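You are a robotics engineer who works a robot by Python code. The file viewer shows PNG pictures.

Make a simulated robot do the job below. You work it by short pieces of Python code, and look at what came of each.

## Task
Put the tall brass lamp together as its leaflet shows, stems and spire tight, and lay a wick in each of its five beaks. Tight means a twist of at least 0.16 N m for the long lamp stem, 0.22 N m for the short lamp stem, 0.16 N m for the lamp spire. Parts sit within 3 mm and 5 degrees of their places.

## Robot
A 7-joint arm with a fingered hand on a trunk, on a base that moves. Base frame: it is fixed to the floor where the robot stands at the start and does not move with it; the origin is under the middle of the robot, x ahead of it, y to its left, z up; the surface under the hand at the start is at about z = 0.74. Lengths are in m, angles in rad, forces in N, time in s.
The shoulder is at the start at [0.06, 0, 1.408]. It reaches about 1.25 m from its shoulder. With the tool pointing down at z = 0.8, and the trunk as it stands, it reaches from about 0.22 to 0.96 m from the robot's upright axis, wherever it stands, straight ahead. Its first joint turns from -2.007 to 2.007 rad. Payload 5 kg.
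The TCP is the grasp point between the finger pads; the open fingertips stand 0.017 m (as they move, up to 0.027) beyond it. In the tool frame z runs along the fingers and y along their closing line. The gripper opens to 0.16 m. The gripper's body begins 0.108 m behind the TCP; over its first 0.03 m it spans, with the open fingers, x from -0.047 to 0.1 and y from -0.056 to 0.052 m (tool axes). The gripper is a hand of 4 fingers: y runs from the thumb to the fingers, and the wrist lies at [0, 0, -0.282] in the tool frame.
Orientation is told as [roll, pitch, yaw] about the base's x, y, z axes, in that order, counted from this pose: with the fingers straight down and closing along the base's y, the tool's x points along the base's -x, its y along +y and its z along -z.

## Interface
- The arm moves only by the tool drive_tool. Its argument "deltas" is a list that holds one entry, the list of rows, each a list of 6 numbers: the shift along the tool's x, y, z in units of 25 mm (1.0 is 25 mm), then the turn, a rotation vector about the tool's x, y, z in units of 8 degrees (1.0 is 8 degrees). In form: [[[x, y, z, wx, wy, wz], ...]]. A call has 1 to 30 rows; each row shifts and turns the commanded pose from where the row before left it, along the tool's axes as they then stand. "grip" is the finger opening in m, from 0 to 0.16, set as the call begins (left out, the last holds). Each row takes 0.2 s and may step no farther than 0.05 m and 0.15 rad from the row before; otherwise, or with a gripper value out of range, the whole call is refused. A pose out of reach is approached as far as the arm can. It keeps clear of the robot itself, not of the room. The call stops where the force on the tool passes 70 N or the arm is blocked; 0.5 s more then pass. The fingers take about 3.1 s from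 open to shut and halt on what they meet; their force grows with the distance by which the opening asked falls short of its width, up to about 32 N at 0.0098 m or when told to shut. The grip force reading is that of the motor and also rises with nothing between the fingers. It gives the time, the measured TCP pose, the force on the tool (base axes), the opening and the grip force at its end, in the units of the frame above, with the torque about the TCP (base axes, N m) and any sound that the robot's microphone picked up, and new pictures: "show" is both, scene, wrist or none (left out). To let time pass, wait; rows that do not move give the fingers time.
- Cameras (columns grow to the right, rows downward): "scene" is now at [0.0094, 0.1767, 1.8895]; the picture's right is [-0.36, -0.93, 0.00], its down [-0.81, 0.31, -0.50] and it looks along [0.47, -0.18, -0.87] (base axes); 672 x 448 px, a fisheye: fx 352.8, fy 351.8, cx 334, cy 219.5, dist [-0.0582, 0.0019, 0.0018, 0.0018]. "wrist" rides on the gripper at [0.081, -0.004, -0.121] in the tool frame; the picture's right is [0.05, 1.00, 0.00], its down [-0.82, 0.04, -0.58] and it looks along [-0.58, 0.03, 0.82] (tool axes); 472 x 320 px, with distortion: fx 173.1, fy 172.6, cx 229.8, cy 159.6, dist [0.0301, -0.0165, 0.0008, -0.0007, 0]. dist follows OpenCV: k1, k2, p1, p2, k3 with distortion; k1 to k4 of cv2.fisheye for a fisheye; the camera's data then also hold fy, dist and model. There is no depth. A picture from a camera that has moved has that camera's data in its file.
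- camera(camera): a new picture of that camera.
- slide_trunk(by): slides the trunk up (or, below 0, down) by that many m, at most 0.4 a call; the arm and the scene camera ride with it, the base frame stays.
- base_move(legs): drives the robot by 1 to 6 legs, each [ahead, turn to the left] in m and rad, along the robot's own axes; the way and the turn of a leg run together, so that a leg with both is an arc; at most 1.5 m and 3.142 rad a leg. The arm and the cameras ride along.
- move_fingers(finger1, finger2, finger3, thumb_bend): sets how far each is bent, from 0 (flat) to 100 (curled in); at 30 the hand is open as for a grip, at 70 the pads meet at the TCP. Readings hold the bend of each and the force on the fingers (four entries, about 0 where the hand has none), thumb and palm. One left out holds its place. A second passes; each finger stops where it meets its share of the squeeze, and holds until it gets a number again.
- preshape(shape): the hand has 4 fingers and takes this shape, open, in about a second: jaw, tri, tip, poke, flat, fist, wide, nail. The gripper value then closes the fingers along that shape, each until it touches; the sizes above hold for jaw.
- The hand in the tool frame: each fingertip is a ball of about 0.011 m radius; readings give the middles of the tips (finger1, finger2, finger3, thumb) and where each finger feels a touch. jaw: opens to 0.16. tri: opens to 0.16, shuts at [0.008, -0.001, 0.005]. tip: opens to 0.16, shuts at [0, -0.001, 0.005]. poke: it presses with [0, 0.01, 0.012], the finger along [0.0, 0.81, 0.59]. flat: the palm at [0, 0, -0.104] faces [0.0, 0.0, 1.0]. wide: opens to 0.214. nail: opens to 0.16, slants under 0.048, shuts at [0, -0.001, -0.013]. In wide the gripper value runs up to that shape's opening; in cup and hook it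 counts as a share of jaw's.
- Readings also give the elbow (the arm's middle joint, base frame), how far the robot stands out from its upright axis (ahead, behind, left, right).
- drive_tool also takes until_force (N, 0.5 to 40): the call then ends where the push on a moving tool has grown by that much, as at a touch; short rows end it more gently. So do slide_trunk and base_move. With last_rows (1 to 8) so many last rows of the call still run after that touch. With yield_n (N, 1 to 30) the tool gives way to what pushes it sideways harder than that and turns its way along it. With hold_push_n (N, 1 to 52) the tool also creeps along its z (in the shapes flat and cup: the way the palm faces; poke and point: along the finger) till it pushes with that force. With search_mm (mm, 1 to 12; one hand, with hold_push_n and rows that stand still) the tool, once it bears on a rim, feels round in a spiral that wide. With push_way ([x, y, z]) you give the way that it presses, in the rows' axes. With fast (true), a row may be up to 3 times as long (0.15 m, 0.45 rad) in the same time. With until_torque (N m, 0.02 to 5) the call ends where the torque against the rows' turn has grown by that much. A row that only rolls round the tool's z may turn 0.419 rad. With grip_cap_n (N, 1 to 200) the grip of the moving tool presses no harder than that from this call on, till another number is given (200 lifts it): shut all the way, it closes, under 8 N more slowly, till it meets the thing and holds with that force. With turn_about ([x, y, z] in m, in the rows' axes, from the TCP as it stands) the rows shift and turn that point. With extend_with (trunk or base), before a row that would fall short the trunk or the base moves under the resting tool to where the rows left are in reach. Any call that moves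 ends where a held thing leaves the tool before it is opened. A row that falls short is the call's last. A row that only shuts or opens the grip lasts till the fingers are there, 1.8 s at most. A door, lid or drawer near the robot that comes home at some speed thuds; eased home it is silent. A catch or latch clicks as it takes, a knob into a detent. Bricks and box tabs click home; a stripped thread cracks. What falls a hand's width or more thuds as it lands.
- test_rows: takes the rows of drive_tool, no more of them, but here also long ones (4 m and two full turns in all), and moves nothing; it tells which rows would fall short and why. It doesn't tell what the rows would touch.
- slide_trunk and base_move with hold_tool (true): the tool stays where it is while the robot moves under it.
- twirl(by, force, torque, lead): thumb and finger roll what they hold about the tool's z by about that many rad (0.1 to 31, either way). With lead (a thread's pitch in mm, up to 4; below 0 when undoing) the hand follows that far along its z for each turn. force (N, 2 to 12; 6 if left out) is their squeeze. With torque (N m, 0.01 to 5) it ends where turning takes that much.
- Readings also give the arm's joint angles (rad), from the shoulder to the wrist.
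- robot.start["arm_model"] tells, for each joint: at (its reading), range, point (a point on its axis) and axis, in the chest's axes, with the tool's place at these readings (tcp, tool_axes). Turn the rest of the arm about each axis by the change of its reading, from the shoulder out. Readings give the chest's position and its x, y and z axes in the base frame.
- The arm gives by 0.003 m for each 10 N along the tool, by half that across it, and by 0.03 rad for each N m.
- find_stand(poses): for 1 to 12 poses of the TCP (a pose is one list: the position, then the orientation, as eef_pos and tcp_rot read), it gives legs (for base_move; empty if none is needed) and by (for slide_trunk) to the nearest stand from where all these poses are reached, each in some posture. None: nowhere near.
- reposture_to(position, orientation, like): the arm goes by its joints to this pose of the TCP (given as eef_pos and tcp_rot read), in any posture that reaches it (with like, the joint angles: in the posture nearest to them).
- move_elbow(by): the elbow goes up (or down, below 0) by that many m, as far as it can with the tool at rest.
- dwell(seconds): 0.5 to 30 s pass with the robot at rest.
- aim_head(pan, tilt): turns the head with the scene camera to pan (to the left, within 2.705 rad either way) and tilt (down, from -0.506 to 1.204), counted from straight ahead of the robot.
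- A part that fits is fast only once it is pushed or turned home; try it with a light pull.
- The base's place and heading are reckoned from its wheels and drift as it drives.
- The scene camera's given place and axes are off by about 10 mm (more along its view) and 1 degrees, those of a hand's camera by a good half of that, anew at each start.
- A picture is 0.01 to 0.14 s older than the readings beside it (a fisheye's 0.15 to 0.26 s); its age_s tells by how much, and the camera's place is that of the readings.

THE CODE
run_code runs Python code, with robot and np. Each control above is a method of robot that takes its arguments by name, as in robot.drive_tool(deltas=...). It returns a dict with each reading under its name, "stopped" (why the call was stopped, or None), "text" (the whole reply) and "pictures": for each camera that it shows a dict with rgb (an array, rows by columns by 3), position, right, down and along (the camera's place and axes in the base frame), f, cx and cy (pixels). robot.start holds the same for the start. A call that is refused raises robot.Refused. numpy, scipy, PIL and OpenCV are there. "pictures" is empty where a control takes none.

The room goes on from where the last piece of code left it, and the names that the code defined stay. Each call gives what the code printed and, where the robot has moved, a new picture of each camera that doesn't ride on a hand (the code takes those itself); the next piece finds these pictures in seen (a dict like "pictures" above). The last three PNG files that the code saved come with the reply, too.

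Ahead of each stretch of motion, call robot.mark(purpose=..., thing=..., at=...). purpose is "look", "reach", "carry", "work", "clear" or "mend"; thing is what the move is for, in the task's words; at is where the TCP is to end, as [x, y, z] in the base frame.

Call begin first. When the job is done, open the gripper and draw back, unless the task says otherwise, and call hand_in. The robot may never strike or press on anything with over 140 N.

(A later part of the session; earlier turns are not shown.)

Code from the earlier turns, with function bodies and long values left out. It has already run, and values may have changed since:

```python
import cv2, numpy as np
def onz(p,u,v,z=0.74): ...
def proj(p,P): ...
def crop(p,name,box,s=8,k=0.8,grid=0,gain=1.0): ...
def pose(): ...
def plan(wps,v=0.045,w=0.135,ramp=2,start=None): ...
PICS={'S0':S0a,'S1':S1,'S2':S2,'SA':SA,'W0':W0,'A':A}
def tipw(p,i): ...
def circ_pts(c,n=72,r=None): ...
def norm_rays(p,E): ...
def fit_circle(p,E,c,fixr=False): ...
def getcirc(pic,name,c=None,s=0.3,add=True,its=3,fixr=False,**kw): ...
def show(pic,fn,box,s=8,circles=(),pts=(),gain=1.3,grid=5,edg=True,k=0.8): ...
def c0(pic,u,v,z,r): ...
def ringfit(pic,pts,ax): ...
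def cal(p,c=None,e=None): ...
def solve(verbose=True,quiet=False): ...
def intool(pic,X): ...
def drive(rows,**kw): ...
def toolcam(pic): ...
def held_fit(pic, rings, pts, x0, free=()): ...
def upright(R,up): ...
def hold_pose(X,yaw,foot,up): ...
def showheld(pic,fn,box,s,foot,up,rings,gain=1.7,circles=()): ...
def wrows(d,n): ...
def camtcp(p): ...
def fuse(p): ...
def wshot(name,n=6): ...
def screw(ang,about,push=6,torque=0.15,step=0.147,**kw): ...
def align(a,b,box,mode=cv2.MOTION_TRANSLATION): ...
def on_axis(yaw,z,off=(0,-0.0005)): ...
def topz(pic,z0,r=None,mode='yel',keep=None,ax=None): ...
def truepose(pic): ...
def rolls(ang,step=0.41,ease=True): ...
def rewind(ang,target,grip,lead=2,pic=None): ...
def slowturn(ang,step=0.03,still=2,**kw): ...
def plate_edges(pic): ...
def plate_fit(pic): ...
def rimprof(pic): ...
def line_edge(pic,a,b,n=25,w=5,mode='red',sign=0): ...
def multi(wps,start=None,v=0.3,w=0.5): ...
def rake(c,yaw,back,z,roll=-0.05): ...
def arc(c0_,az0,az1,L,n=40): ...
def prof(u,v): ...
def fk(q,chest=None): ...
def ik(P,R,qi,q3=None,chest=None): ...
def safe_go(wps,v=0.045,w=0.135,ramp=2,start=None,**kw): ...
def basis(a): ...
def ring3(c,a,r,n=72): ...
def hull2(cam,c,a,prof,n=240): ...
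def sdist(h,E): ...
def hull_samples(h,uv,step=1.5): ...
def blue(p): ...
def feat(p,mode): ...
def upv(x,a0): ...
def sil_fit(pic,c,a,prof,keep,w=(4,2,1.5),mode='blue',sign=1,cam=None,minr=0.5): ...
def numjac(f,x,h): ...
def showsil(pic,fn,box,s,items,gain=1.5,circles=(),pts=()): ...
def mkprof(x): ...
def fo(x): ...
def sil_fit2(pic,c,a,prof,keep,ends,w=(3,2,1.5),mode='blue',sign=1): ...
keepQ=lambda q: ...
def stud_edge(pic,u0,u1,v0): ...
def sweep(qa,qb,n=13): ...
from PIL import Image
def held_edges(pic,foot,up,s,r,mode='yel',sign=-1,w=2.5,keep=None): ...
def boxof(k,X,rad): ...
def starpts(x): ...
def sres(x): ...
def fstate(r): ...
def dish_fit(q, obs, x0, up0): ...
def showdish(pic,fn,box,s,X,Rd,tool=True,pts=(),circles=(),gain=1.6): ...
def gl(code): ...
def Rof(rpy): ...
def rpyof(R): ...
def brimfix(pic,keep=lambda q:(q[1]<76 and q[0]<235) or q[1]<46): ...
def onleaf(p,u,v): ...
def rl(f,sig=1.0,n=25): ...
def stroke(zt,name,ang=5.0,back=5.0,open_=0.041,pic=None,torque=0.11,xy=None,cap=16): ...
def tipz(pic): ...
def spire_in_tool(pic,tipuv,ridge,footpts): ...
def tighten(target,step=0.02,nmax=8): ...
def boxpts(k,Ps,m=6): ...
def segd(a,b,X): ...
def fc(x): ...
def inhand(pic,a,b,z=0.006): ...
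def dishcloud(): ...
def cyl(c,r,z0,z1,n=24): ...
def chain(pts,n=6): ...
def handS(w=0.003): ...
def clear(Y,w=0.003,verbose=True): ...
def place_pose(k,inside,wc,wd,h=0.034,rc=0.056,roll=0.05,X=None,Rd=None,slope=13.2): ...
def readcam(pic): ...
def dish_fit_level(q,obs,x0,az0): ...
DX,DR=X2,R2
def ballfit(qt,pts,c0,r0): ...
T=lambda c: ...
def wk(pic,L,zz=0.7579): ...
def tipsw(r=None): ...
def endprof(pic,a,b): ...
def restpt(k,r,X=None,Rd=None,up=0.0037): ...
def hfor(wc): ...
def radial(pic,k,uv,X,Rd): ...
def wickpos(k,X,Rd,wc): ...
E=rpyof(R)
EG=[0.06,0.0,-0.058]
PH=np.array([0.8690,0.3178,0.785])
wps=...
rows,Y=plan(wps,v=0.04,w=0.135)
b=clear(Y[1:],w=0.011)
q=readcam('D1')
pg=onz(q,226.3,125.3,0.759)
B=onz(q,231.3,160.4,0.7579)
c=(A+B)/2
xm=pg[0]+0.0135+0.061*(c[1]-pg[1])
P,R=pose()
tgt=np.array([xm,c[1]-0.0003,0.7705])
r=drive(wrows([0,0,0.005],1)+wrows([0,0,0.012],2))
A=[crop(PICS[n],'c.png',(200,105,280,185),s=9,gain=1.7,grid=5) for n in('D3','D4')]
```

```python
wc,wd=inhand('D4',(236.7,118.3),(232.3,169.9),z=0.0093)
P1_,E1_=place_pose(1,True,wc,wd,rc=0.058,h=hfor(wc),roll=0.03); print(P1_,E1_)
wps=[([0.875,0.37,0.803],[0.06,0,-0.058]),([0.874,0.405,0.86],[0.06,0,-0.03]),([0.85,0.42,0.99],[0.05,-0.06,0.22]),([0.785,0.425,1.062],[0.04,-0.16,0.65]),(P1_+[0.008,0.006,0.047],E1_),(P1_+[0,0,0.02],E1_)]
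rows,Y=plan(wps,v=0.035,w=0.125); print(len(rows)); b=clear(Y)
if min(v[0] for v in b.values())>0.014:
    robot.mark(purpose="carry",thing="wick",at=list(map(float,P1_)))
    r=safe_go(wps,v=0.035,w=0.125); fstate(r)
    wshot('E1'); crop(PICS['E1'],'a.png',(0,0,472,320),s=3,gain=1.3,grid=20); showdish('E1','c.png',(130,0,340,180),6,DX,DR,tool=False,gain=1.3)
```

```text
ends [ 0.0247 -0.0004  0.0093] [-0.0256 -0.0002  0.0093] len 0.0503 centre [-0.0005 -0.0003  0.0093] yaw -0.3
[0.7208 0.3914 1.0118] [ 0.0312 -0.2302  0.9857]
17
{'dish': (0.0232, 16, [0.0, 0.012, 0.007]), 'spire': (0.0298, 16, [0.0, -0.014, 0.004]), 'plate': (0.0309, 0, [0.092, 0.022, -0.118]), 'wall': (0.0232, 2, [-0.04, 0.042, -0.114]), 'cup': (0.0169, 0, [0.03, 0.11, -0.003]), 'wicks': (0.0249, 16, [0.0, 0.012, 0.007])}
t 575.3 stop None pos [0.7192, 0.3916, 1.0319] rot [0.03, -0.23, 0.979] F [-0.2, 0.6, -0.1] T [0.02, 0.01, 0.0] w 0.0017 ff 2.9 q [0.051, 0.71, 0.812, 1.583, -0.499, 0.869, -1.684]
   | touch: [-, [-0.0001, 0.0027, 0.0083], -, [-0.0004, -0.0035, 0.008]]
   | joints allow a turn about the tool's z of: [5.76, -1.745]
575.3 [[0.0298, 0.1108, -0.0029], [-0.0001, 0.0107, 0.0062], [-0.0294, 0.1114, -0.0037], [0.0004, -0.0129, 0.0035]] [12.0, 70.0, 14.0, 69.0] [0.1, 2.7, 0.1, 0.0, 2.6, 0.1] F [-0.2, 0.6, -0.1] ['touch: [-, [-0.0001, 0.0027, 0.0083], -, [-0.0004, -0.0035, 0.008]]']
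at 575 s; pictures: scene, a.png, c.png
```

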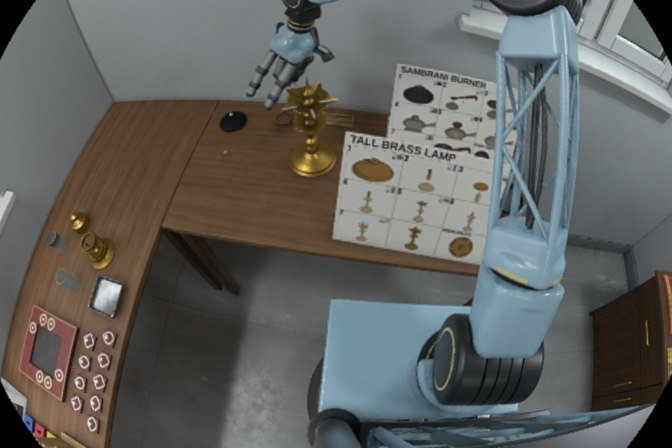

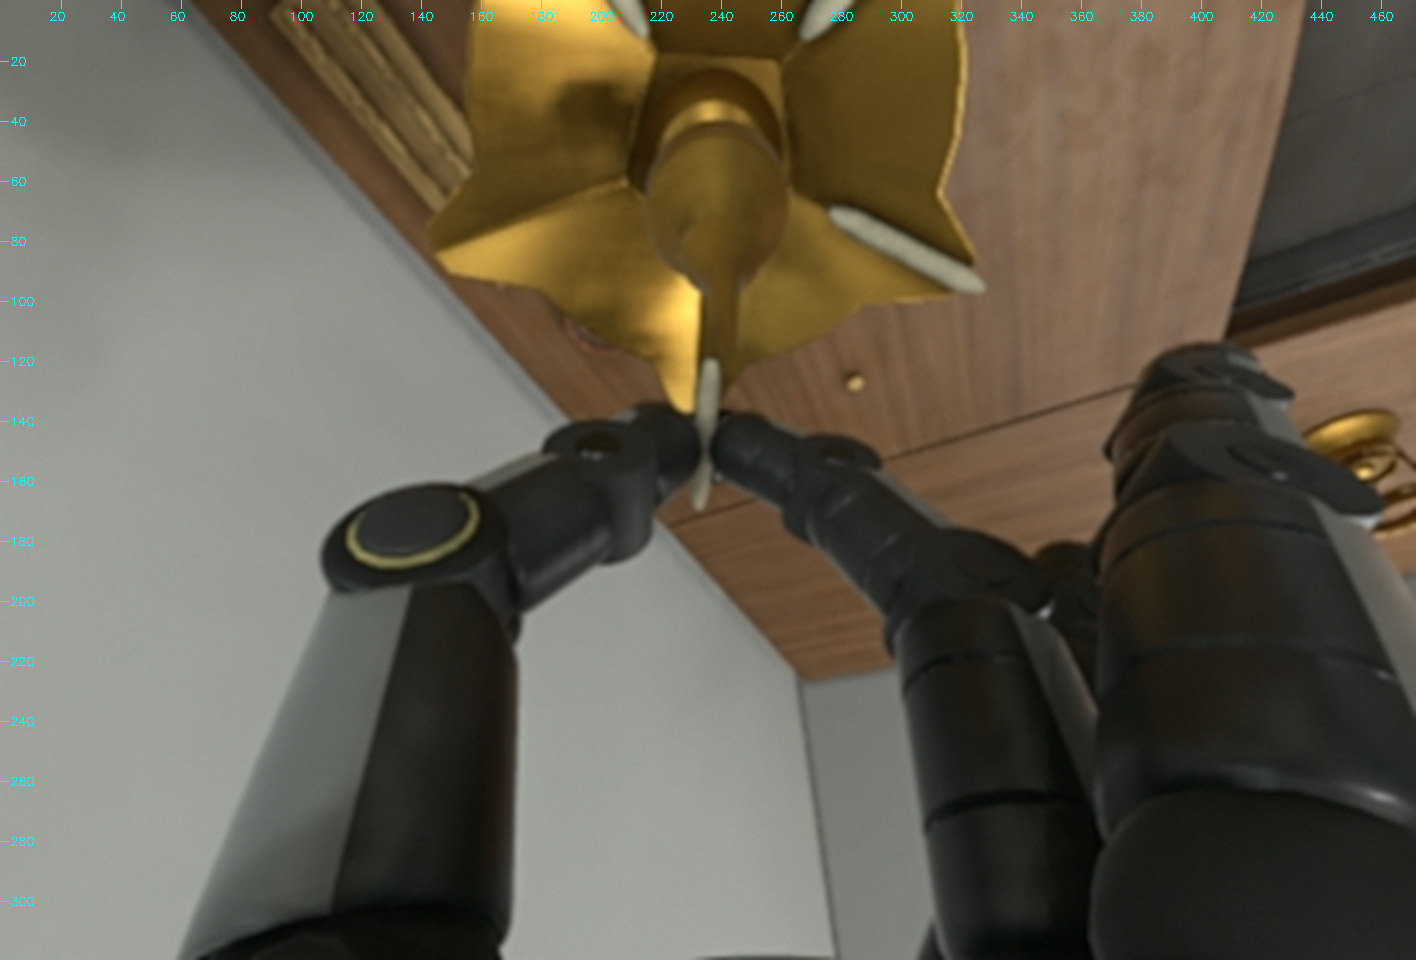

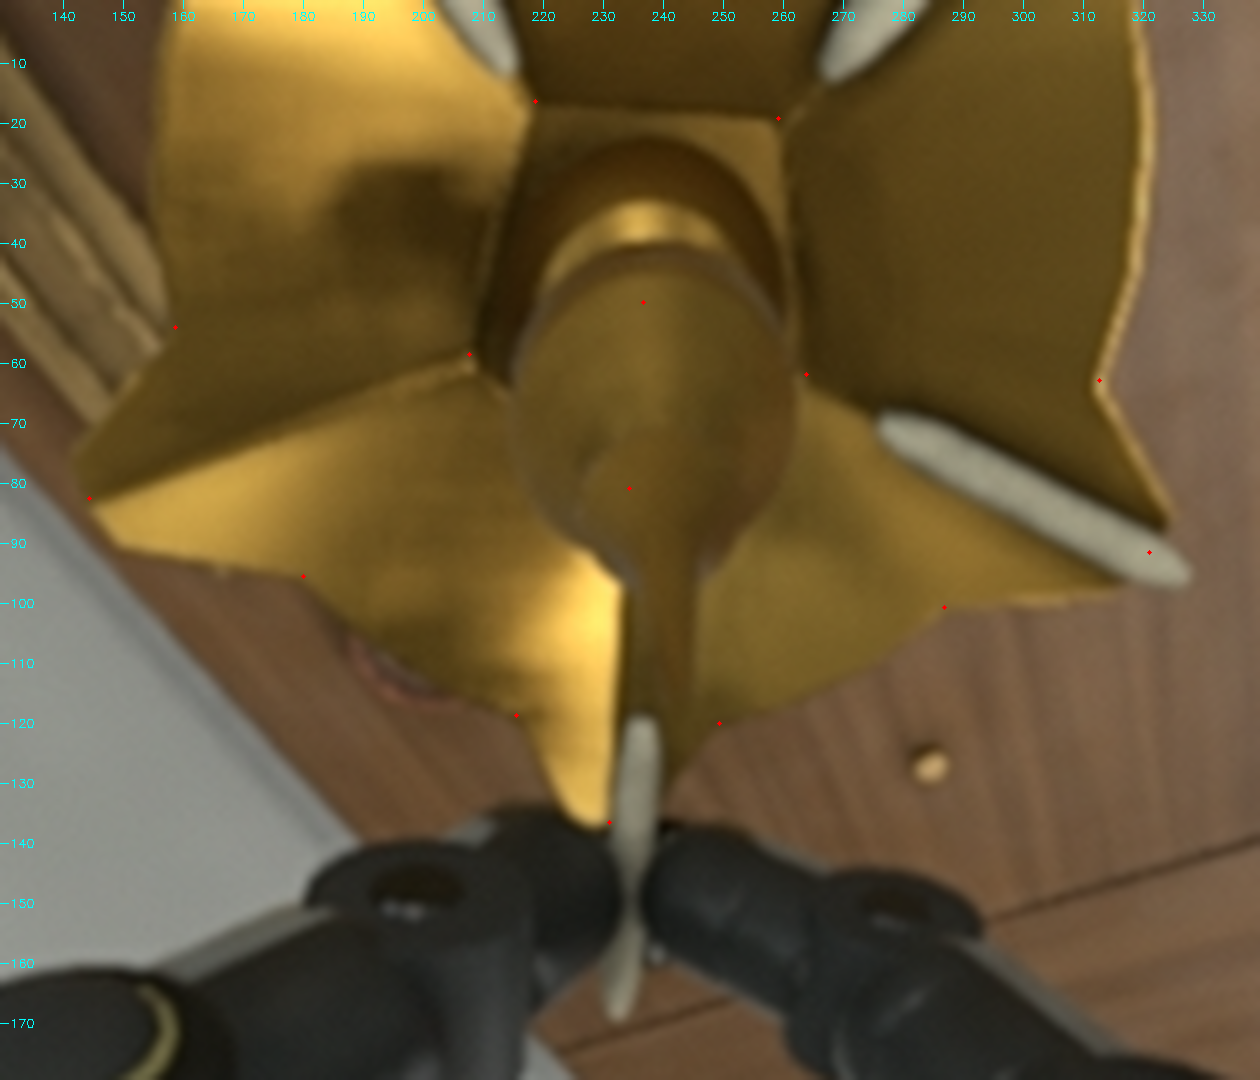

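```python
XE,RE=dish_fit_level(readcam('E1'),{'f':[(218.3,16.7),(259.3,19.3),(207.7,59.3),(263.3,62.3)],'t':[(144.5,83.2),(230.7,137)],'n':[(158.7,54.3),(180,95.7),(215.5,119),(287,101),(312.5,63.5),(249.3,120.3)]},DX,np.radians(-15.2))
radial('E1',2,[(275.8,69.8),(328,95.8)],XE,RE); radial('E1',3,[(266.5,13.3)],XE,RE); radial('E1',4,[(215.3,12.5)],XE,RE)
wc,wd=inhand('E1',(236.6,118.5),(232.3,169.9),z=0.0091)
P1_,E1_=place_pose(1,True,wc,wd,rc=0.0575,h=hfor(wc)+0.0005,roll=0.03,X=XE,Rd=DR); print(P1_,E1_)
robot.mark(purpose="carry",thing="wick",at=list(map(float,P1_)))
rows,Y=plan([(P1_,E1_)],v=0.006,w=0.05,ramp=1); print(len(rows))
r=drive(rows,until_force=2.0); fstate(r)
wshot('E2'); showdish('E2','a.png',(125,0,345,180),6,XE,DR,tool=False,gain=1.3)
```

```text
level fit [0.6907 0.3451 0.9715] -15.2 rms 0.2
beak 2 r 0.0339 off px 0.1
beak 2 r 0.0817 off px 0.9
beak 3 r 0.0293 off px 0.5
beak 4 r 0.0273 off px 0.1
ends [ 0.0246 -0.0005  0.0091] [-0.0254 -0.0002  0.0091] len 0.05 centre [-0.0004 -0.0003  0.0091] yaw -0.4
[0.7208 0.3912 1.0125] [ 0.0315 -0.2302  0.9844]
4
t 576.5 stop None pos [0.7214, 0.3922, 1.0128] rot [0.032, -0.228, 0.986] F [-0.3, 0.9, 0.5] T [-0.01, -0.02, 0.01] w 0.0017 ff 3.1 q [0.045, 0.731, 0.799, 1.592, -0.513, 0.845, -1.686]
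   | touch: [-, [-0.0001, 0.0023, 0.0088], -, [0.0005, -0.0035, 0.0083]]
   | joints allow a turn about the tool's z of: [5.76, -1.745]
576.5 [[0.0298, 0.1108, -0.0029], [-0.0001, 0.0107, 0.0062], [-0.0294, 0.1114, -0.0037], [0.0004, -0.0129, 0.0035]] [12.0, 70.0, 14.0, 69.0] [0.0, 2.6, 0.1, 0.0, 2.6, 0.1] F [-0.3, 0.9, 0.5] ['touch: [-, [-0.0001, 0.0023, 0.0088], -, [0.0005, -0.0035, 0.0083]]']
at 577 s; pictures: scene, a.png
```

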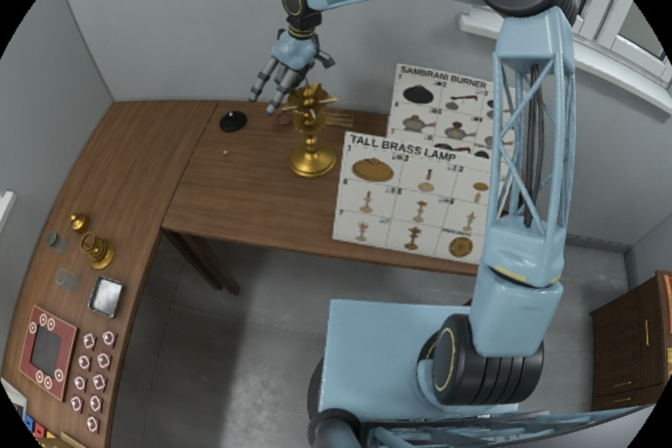

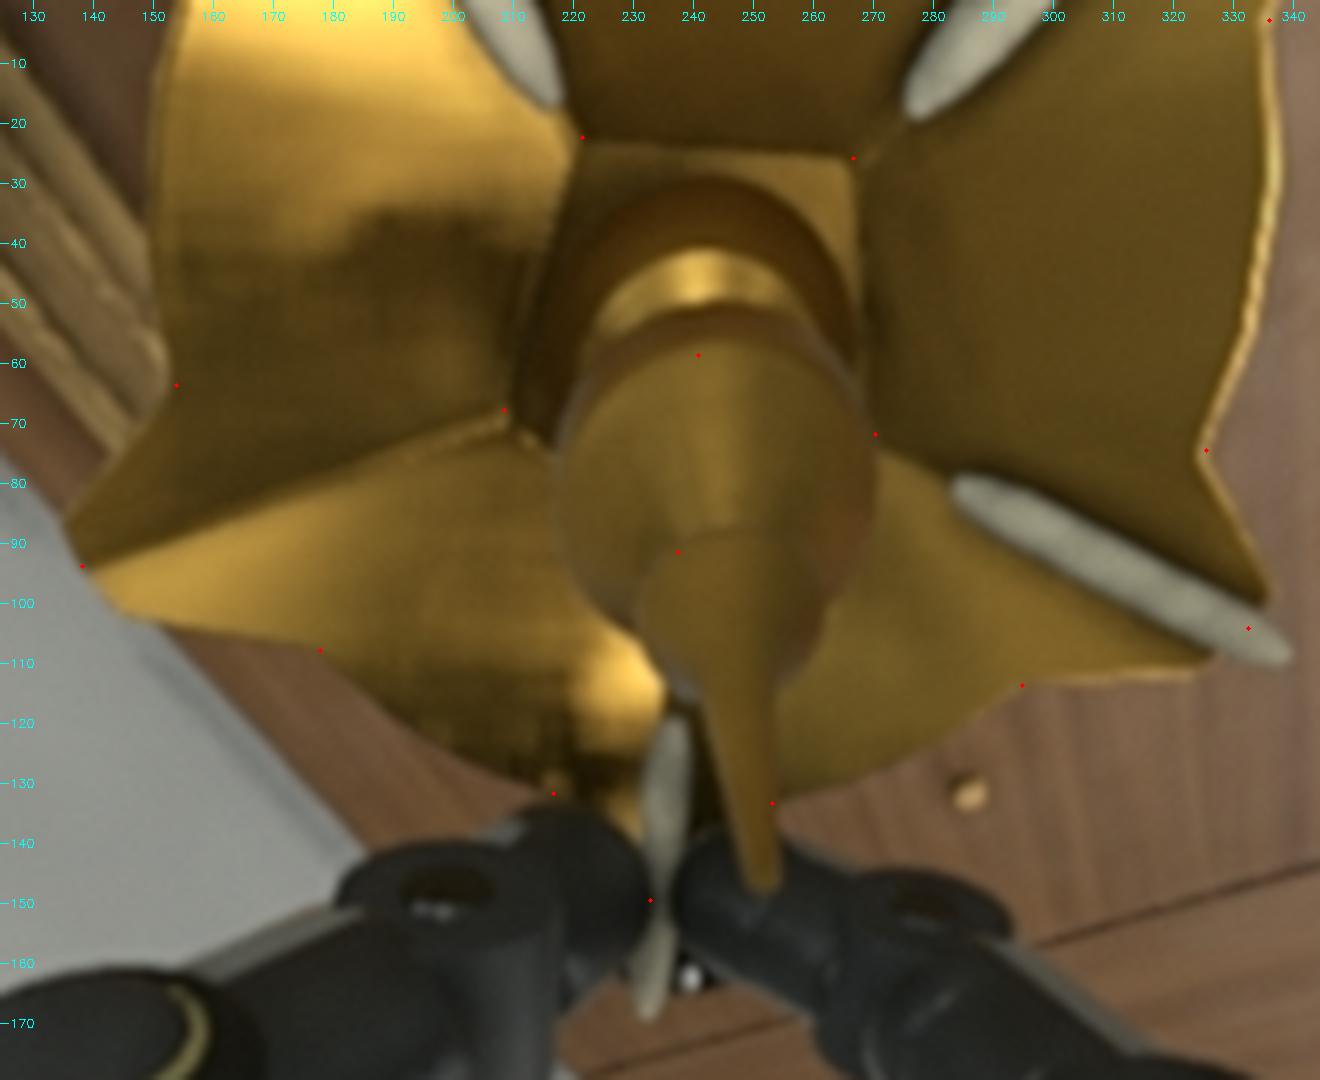

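```python
wickpos(1,XE,DR,wc)
robot.mark(purpose="clear",thing="wick",at=list(map(float,pose()[0])))
r=drive([[0]*6]*3,grip=0.010); fstate(r)
wshot('E3'); showdish('E3','a.png',(125,0,345,180),6,XE,DR,tool=False,gain=1.3); crop(PICS['E3'],'b.png',(200,100,275,180),s=12,gain=1.8,grid=5)
print(proj(readcam('E3'),[restpt(1,r,XE,DR) for r in(0.0315,0.074,0.077,0.080,0.083)]).round(1))
```

```text
wick r,side,h [0.0587 0.     0.0325]
t 578.4 stop None pos [0.7213, 0.3922, 1.013] rot [0.032, -0.228, 0.986] F [-0.2, -0.1, -0.8] T [0.03, 0.02, -0.02] w 0.009 ff 0.1 q [0.045, 0.731, 0.799, 1.592, -0.513, 0.845, -1.686]
   | mean force: [-0.3, 0.02, 0.04]
   | joints allow a turn about the tool's z of: [5.76, -1.745]
578.4 [[0.0299, 0.1205, -0.011], [0.0, 0.0153, 0.0067], [-0.0301, 0.1221, -0.0121], [0.0002, -0.0176, 0.0043]] [4.0, 68.0, 3.0, 67.0] [0.0, 0.0, 0.0, 0.0, 0.1, 0.0] F [-0.2, -0.1, -0.8] ['mean force: [-0.3, 0.02, 0.04]']
[[236.8 103.9]
 [233.1 149.4]
 [232.9 152.1]
 [232.7 154.7]
 [232.5 157.3]]
at 578 s; pictures: scene, a.png, b.png
```

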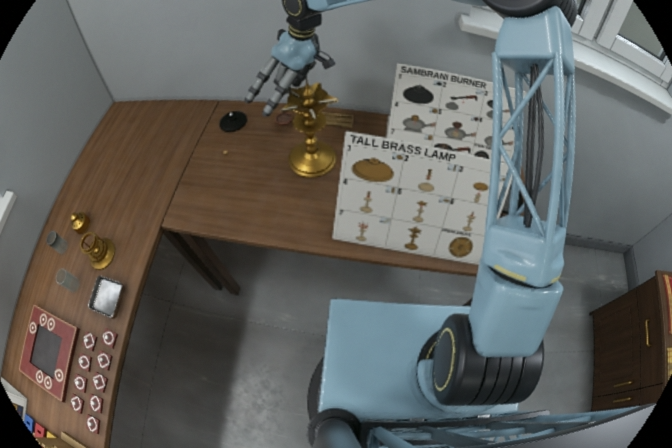

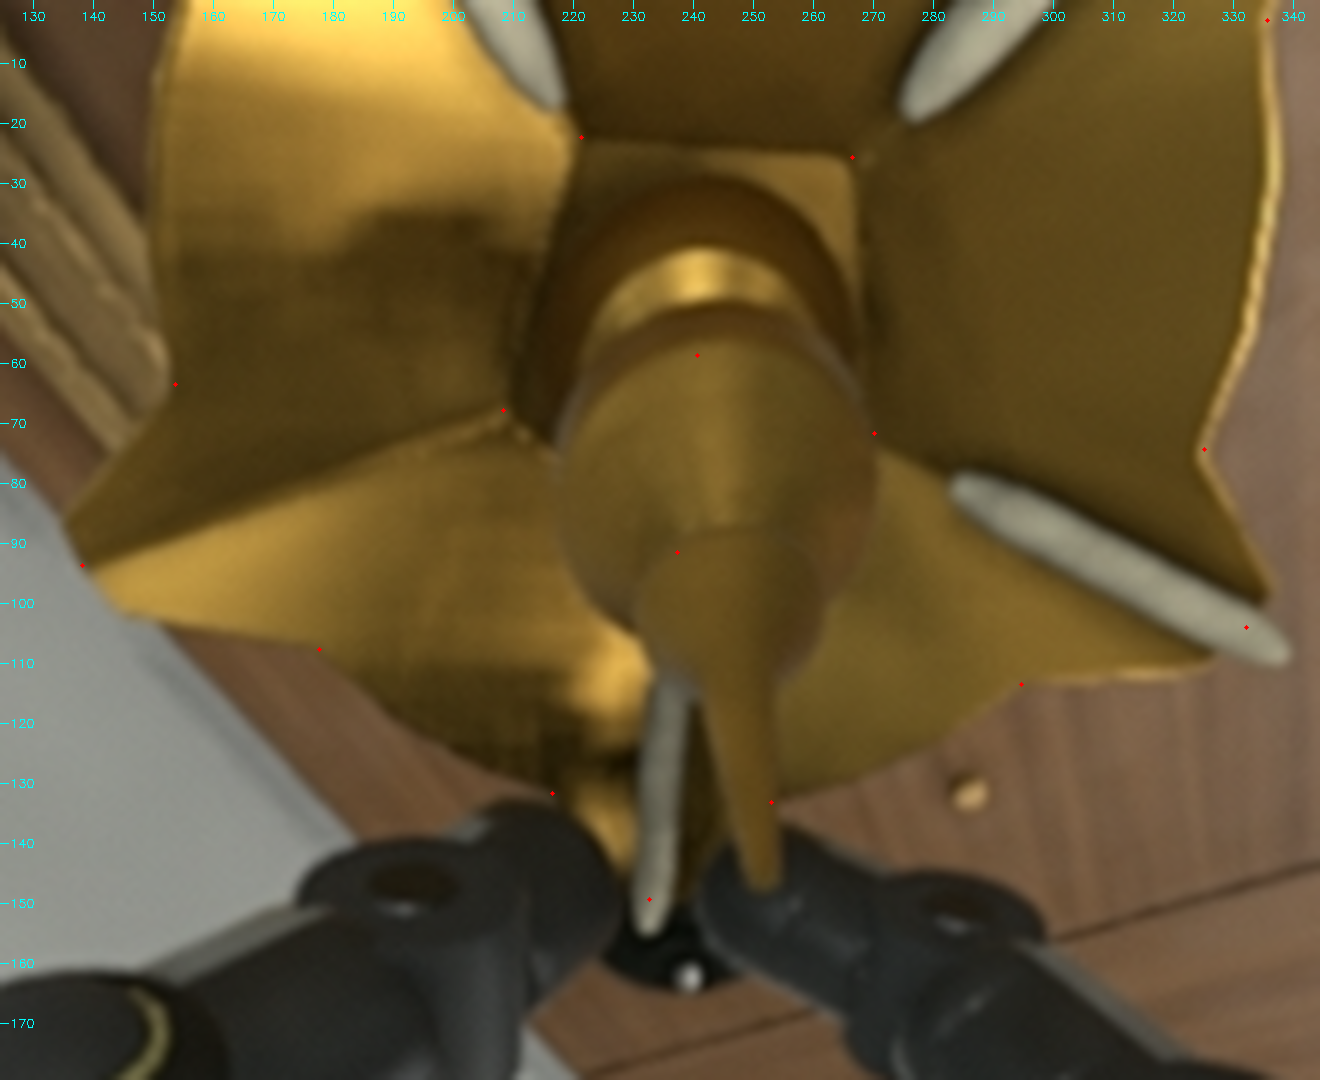

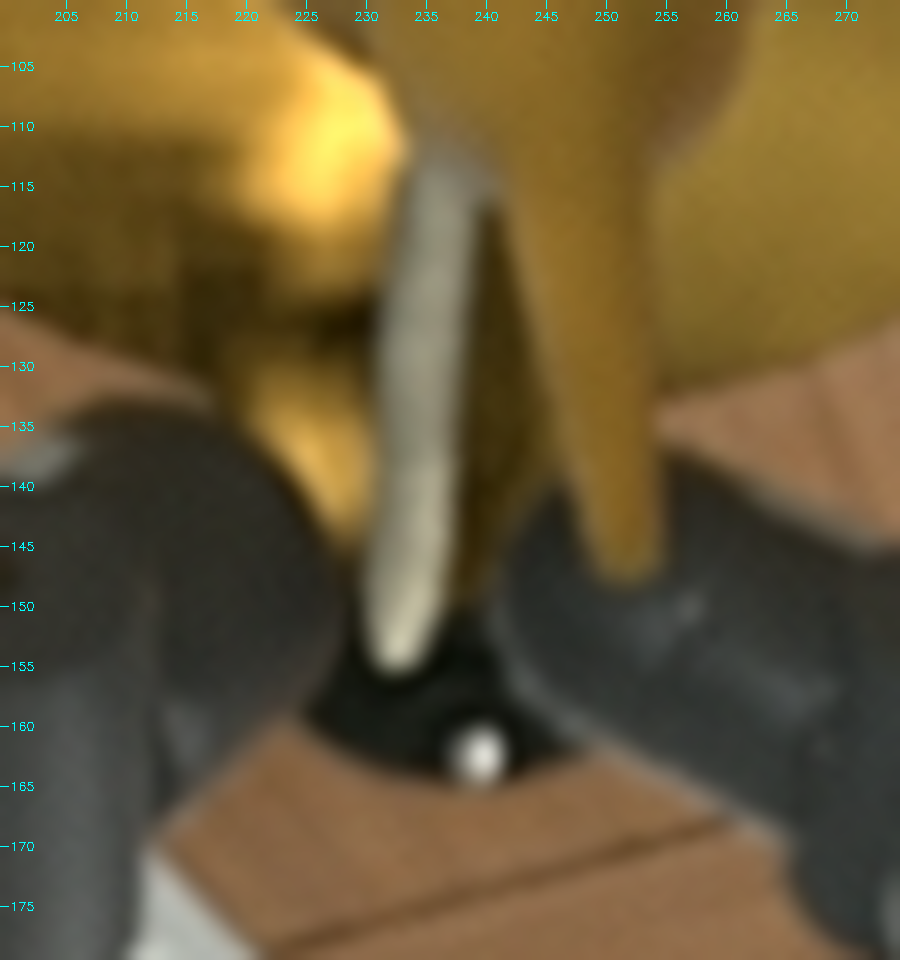

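```python
P,R=pose(); E=rpyof(R)
EG=[0.035,0.0,-0.03]
PH=np.array([0.8735,0.3675,0.786])
wps=[(P+[0.004,0.004,0.035],E),([0.785,0.425,1.06],[0.035,-0.16,0.65]),([0.85,0.42,0.99],[0.035,-0.06,0.22]),([0.875,0.405,0.86],EG),([0.875,0.38,0.808],EG),(PH,EG)]
rows,Y=plan(wps,v=0.04,w=0.135); print(len(rows)); b=clear(Y[1:],w=0.013)
if min(v[0] for v in b.values())>0.012:
    robot.mark(purpose="reach",thing="wick",at=[0.8735,0.3635,0.769])
    r=safe_go(wps,v=0.04,w=0.135,grip=0.013); fstate(r); tipsw()
    wshot('F1'); crop(PICS['F1'],'c.png',(180,80,340,200),s=8,gain=1.5,grid=10); crop(PICS['F1'],'a.png',(0,0,472,320),s=3,gain=1.3,grid=20)
```

```text
14
{'dish': (0.0203, 0, [0.0, 0.016, 0.007]), 'spire': (0.0331, 0, [0.0, -0.018, 0.004]), 'plate': (0.0324, 12, [0.092, -0.03, -0.118]), 'wicks': (0.0238, 0, [0.0, 0.016, 0.007]), 'wall': (0.0239, 10, [-0.04, 0.042, -0.114]), 'cup': (0.019, 12, [0.03, 0.11, -0.003])}
t 581.7 stop None pos [0.874, 0.3678, 0.7832] rot [0.041, 0.002, -0.029] F [-0.2, -0.2, 0.1] T [0.0, 0.01, 0.0] w 0.0117 ff 0.0 q [-0.216, 1.216, 0.45, 0.969, -0.452, 1.023, -0.918]
   | joints allow a turn about the tool's z of: [4.363, -2.269]
581.7 [[0.0301, 0.125, -0.0151], [-0.0011, 0.0167, 0.0066], [-0.0301, 0.1252, -0.0145], [-0.0004, -0.0187, 0.0045]] [2.0, 67.0, 1.0, 67.0] [0.1, 0.1, 0.0, 0.0, 0.0, 0.1] F [-0.2, -0.2, 0.1] []
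finger [0.8756 0.3847 0.7773] thumb [0.8739 0.3493 0.7779]
at 582 s; pictures: scene, c.png, a.png
```

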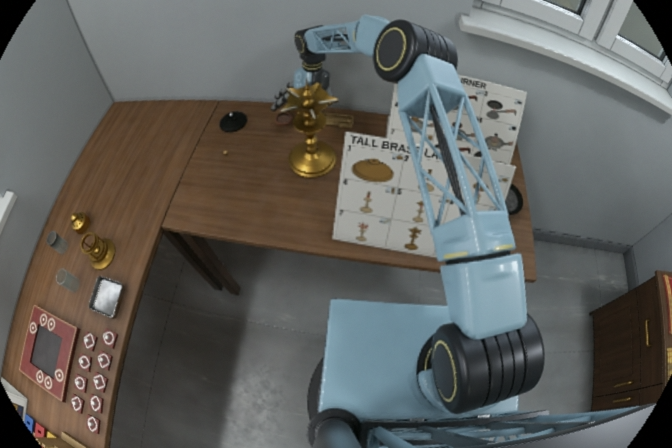

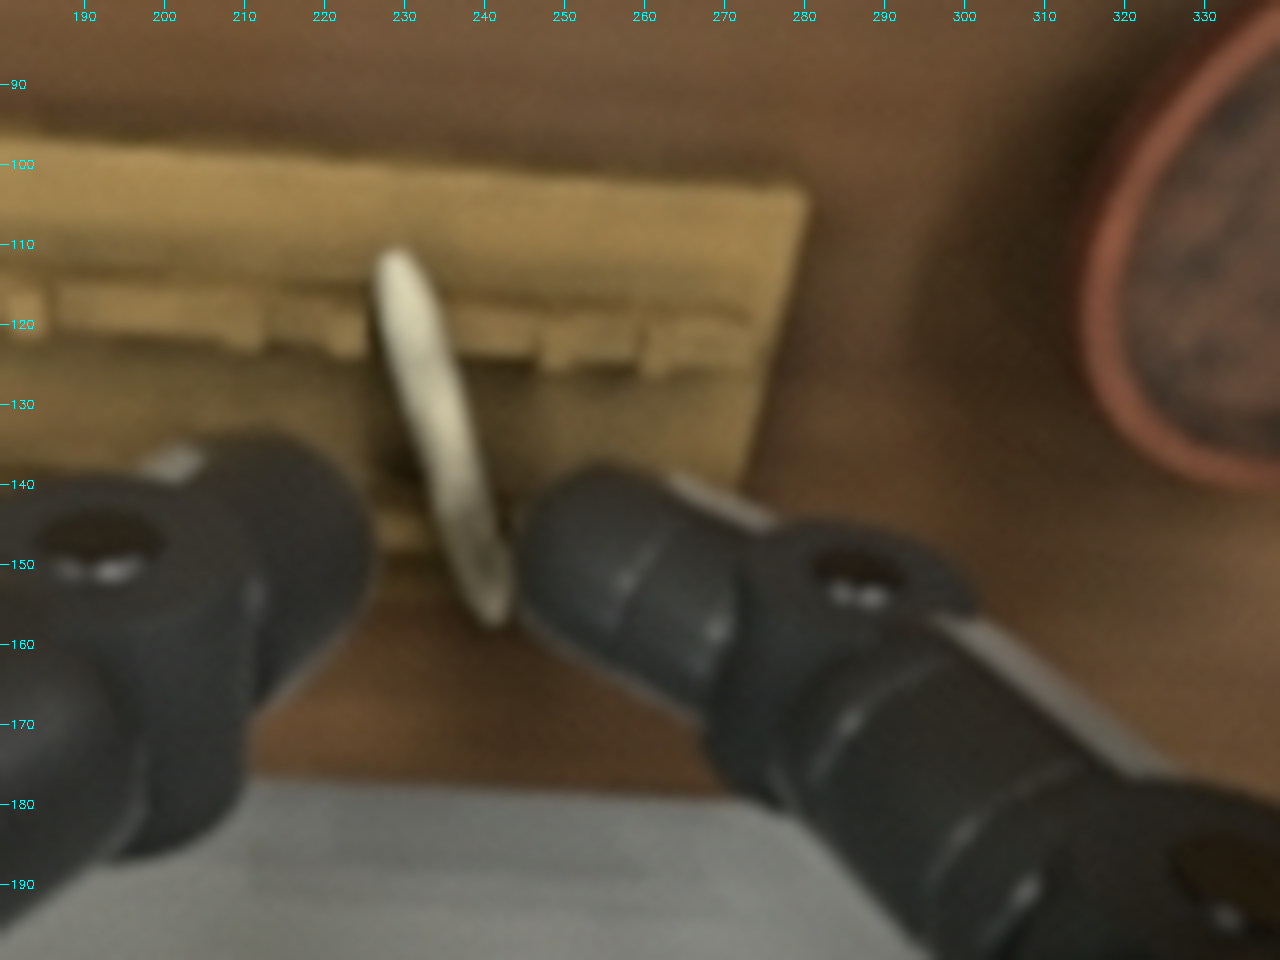

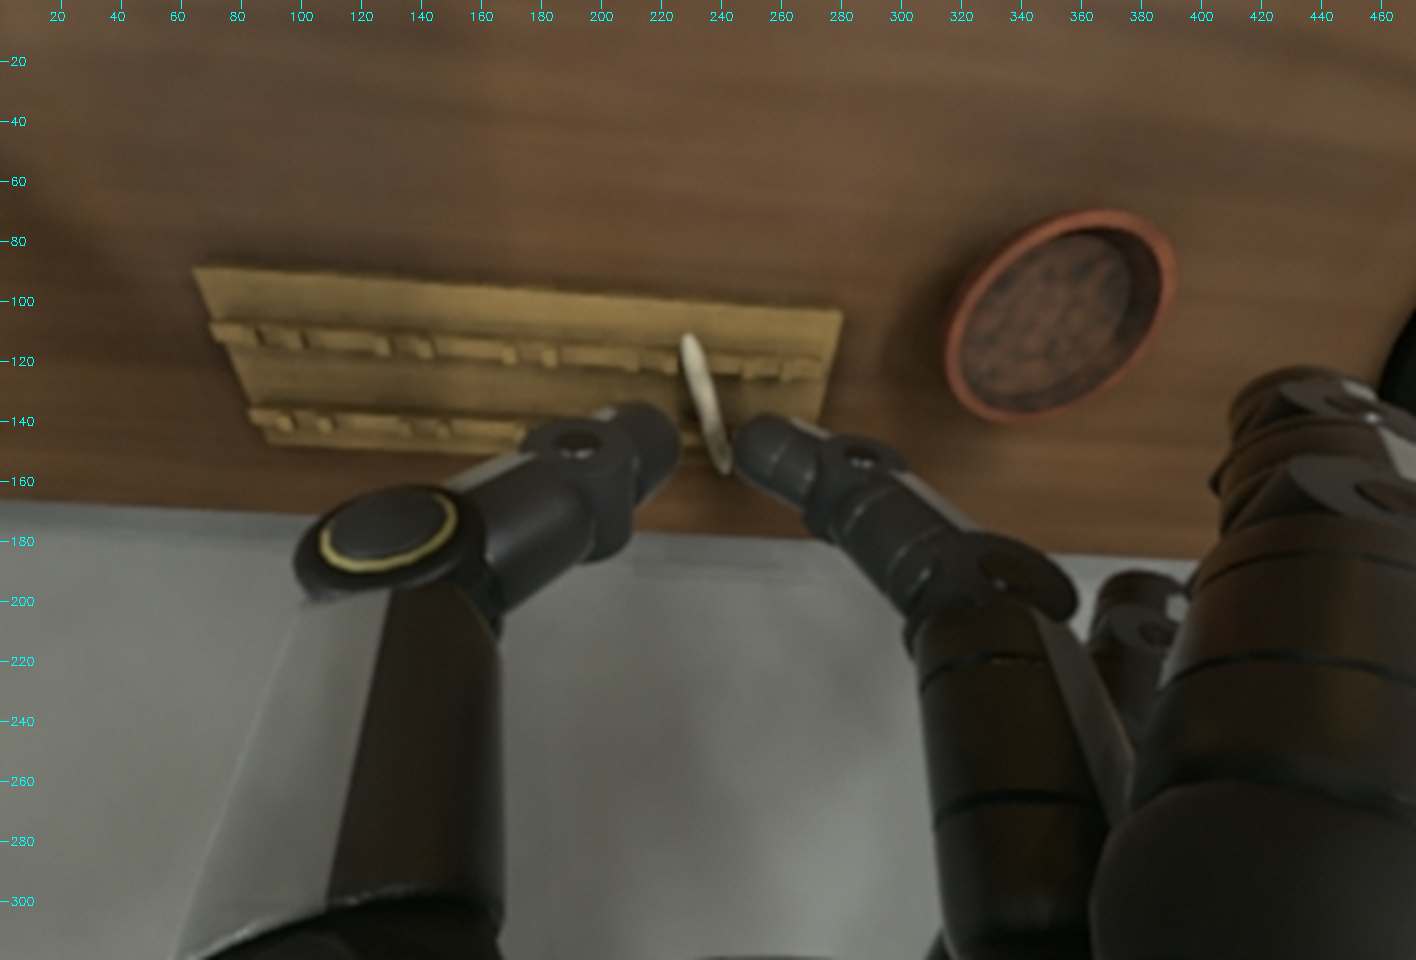

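```python
wk('F1',(('1',(228.6,110.3),(241.6,157.8)),))
q=readcam('F1'); pgs=[onz(q,u,v,0.759) for u,v in((210,121.2),(222.7,122),(249,123.5),(261,124.2))]; print(np.round(pgs,4))
ys=(pgs[0][1]+pgs[1][1])/2-0.0008; xm=(pgs[0][0]+pgs[1][0])/2+0.0135; print('slot',xm,ys)
P,R=pose(); tgt=np.array([xm+0.0006,ys+0.0172,0.7725]); print(tgt-P)
r=drive(wrows(tgt-P,3),until_force=2.5); fstate(r); tipsw()
r=drive(wrows([-0.0002,-0.0035,0],3)+[[0]*6],grip=0.006,hold_push_n=2); fstate(r); tipsw()
wshot('F2'); crop(PICS['F2'],'b.png',(190,90,300,190),s=8,gain=1.6,grid=10); crop(PICS['F2'],'a.png',(0,0,472,320),s=3,gain=1.5,grid=20);
```

```text
1 [0.8486 0.3629 0.7579] [0.8967 0.3773 0.7579] 0.0502 c [0.8726 0.3701 0.7579] 16.7
[[0.8581 0.3472 0.759 ]
 [0.8586 0.3581 0.759 ]
 [0.8596 0.381  0.759 ]
 [0.8601 0.3916 0.759 ]]
slot 0.871895090735841 0.3518500168675177
[-0.0015  0.0013 -0.0107]
t 582.8 stop None pos [0.8727, 0.3693, 0.774] rot [0.041, 0.002, -0.031] F [0.9, -0.3, -1.2] T [0.0, 0.01, -0.02] w 0.0117 ff 0.2 q [-0.22, 1.229, 0.447, 0.965, -0.454, 1.014, -0.916]
   | joints allow a turn about the tool's z of: [4.363, -2.269]
582.8 [[0.0301, 0.125, -0.0151], [-0.0011, 0.0167, 0.0066], [-0.0301, 0.1252, -0.0145], [-0.0004, -0.0187, 0.0045]] [2.0, 67.0, 1.0, 67.0] [0.0, 0.0, 0.1, 0.0, 0.1, 0.1] F [0.9, -0.3, -1.2] []
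finger [0.8743 0.3862 0.7681] thumb [0.8725 0.3508 0.7687]
t 584.1 stop None pos [0.8715, 0.3663, 0.7712] rot [0.041, 0.002, -0.031] F [-0.8, 0.4, 0.6] T [0.0, 0.02, -0.03] w 0.0065 ff 0.0 q [-0.215, 1.229, 0.445, 0.972, -0.454, 1.007, -0.918]
   | touch: [-, -, -, [-0.0094, -0.018, 0.0119]]
   | joints allow a turn about the tool's z of: [4.363, -2.269]
584.1 [[0.0307, 0.1245, -0.0138], [0.0, 0.0124, 0.0064], [-0.0297, 0.1245, -0.0138], [-0.0001, -0.0149, 0.0039]] [1.0, 69.0, 2.0, 68.0] [0.1, 0.0, 0.0, 0.0, 0.9, 0.1] F [-0.8, 0.4, 0.6] ['touch: [-, -, -, [-0.0094, -0.018, 0.0119]]']
finger [0.8719 0.3789 0.7653] thumb [0.8711 0.3516 0.7667]
at 585 s; pictures: scene, b.png, a.png
```

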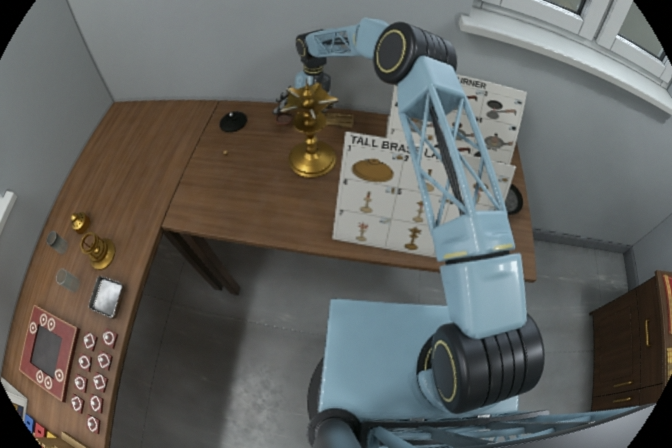

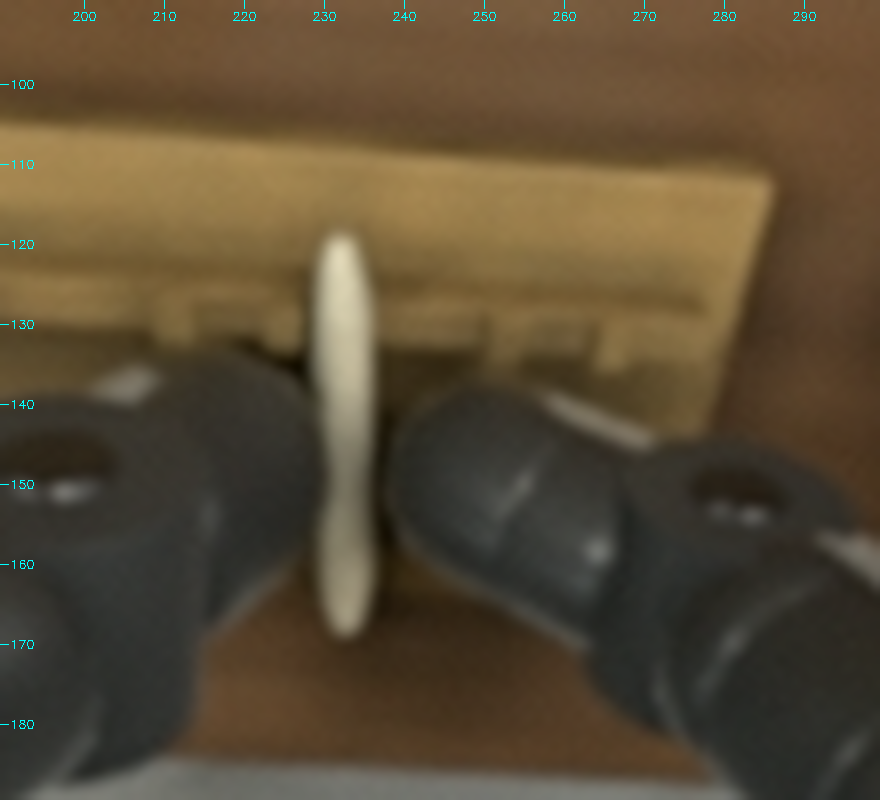

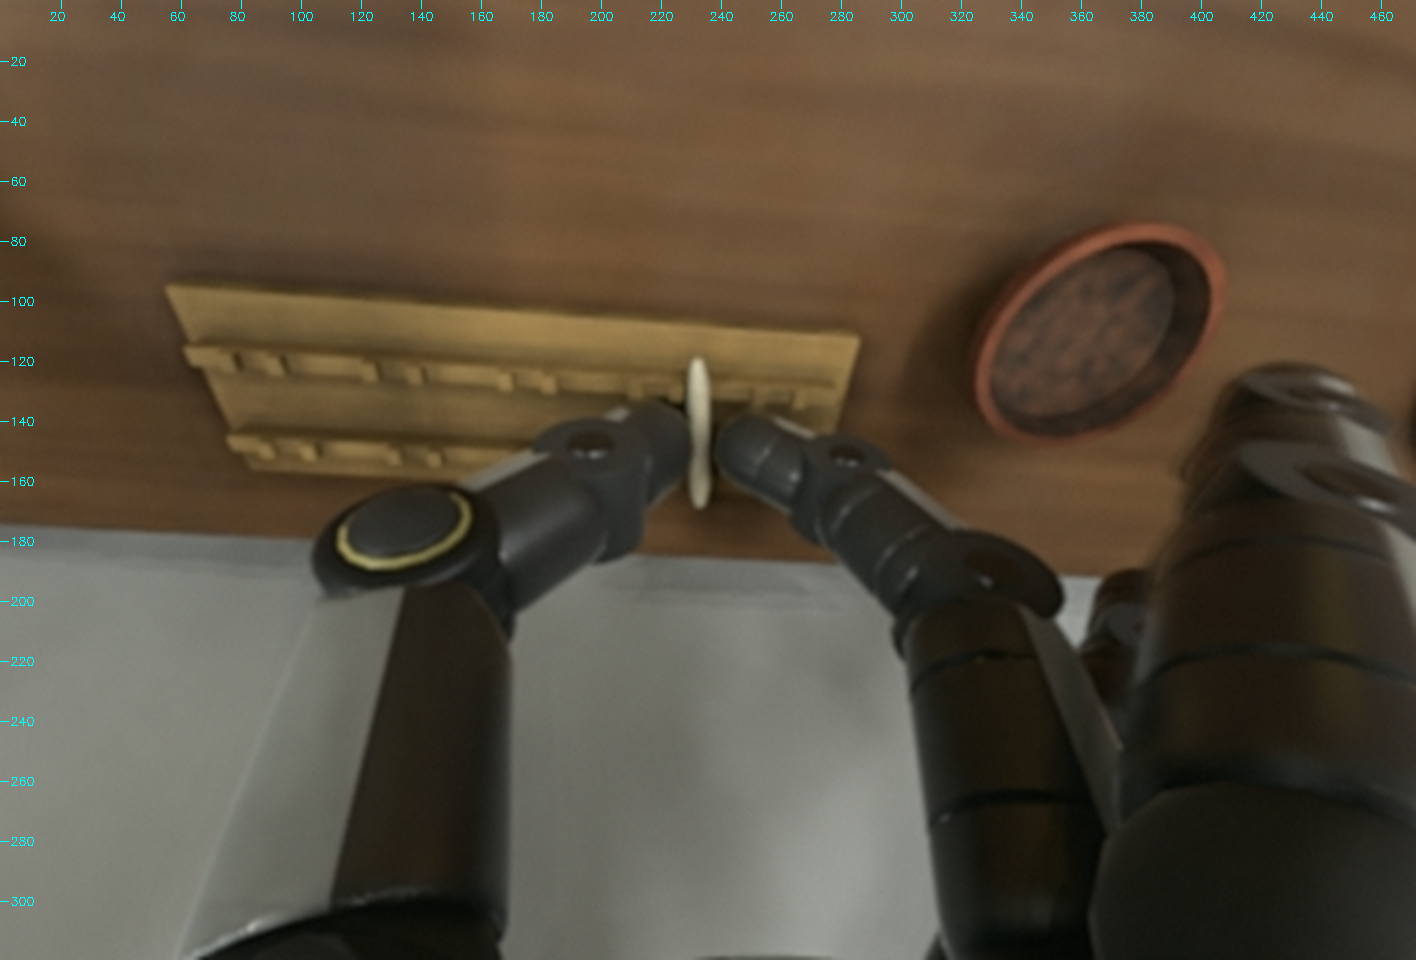

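```python
P,R=pose()
rows,Y=plan([(P+[-0.0006,-0.0008,-0.001],[0.03,0,-0.025])],v=0.003,w=0.03,ramp=0)
r=drive(rows+[[0]*6]*3,hold_push_n=7); fstate(r); tipsw()
r=drive(wrows([0,-0.0016,0],2)+[[0]*6]*4,grip=0.0,grip_cap_n=3,hold_push_n=7); fstate(r); tipsw()
wshot('F3')
robot.mark(purpose="carry",thing="wick",at=[0.744,0.330,1.012])
r=drive(wrows([0,0,0.005],1)+wrows([0,0,0.007],1)); fstate(r); print(r['width'])
wshot('F4'); A=[crop(PICS[n],'c.png',(200,105,280,185),s=9,gain=1.7,grid=5) for n in('F3','F4')]; Image.fromarray(np.hstack(A)).save('c.png')
```

```text
t 585.7 stop None pos [0.8722, 0.3654, 0.769] rot [0.025, -0.003, -0.024] F [0.7, -0.3, 6.1] T [-0.11, 0.01, 0.01] w 0.0061 ff 0.0 q [-0.225, 1.234, 0.436, 0.967, -0.463, 1.014, -0.915]
   | mean force: [1.29, -0.1, 4.18]
   | touch: [-, -, -, [0.0003, -0.0177, 0.0094]]
   | joints allow a turn about the tool's z of: [4.363, -2.269]
585.7 [[0.0302, 0.1251, -0.0144], [0.0003, 0.0139, 0.0062], [-0.0303, 0.125, -0.0149], [-0.0001, -0.0149, 0.0039]] [1.0, 69.0, 2.0, 69.0] [0.0, 0.0, 0.0, 0.0, 7.9, 0.1] F [0.7, -0.3, 6.1] ['mean force: [1.29, -0.1, 4.18]', 'touch: [-, -, -, [0.0003, -0.0177, 0.0094]]']
finger [0.8723 0.3795 0.7631] thumb [0.872  0.3506 0.7647]
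t 587.4 stop None pos [0.8727, 0.3653, 0.7691] rot [0.027, 0.0, -0.025] F [0.2, 0.4, 6.3] T [-0.03, -0.02, -0.03] w 0.0029 ff 3.3 q [-0.223, 1.234, 0.436, 0.967, -0.463, 1.011, -0.916]
   | mean force: [0.64, 0.71, 6.19]
   | touch: [-, [-0.0003, 0.0042, 0.0075], -, [-0.0001, -0.0123, 0.0084]]
   | joints allow a turn about the tool's z of: [4.363, -2.269]
587.4 [[0.0298, 0.111, -0.0044], [-0.0008, 0.0119, 0.0059], [-0.0295, 0.112, -0.0048], [0.0001, -0.0117, 0.0039]] [13.0, 70.0, 12.0, 70.0] [0.1, 4.2, 0.1, 0.0, 11.2, 0.0] F [0.2, 0.4, 6.3] ['mean force: [0.64, 0.71, 6.19]', 'touch: [-, [-0.0003, 0.0042, 0.0075], -, [-0.0001, -0.0123, 0.0084]]']
finger [0.8738 0.3773 0.7635] thumb [0.8723 0.3537 0.7649]
t 588.3 stop None pos [0.8729, 0.3624, 0.7763] rot [0.027, 0.0, -0.025] F [-0.7, -0.4, -0.3] T [0.05, 0.0, -0.01] w 0.0019 ff 3.4 q [-0.218, 1.218, 0.438, 0.977, -0.457, 1.016, -0.918]
   | touch: [-, [-0.0002, 0.003, 0.0081], -, [-0.0007, -0.0031, 0.0083]]
   | joints allow a turn about the tool's z of: [4.363, -2.269]
588.3 [[0.0298, 0.111, -0.0044], [-0.0002, 0.0107, 0.0056], [-0.0295, 0.112, -0.0048], [-0.0002, -0.0127, 0.0047]] [14.0, 70.0, 13.0, 70.0] [0.1, 2.3, 0.0, 0.1, 2.3, 0.0] F [-0.7, -0.4, -0.3] ['touch: [-, [-0.0002, 0.003, 0.0081], -, [-0.0007, -0.0031, 0.0083]]']
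0.0019
at 588 s; pictures: scene, c.png
```

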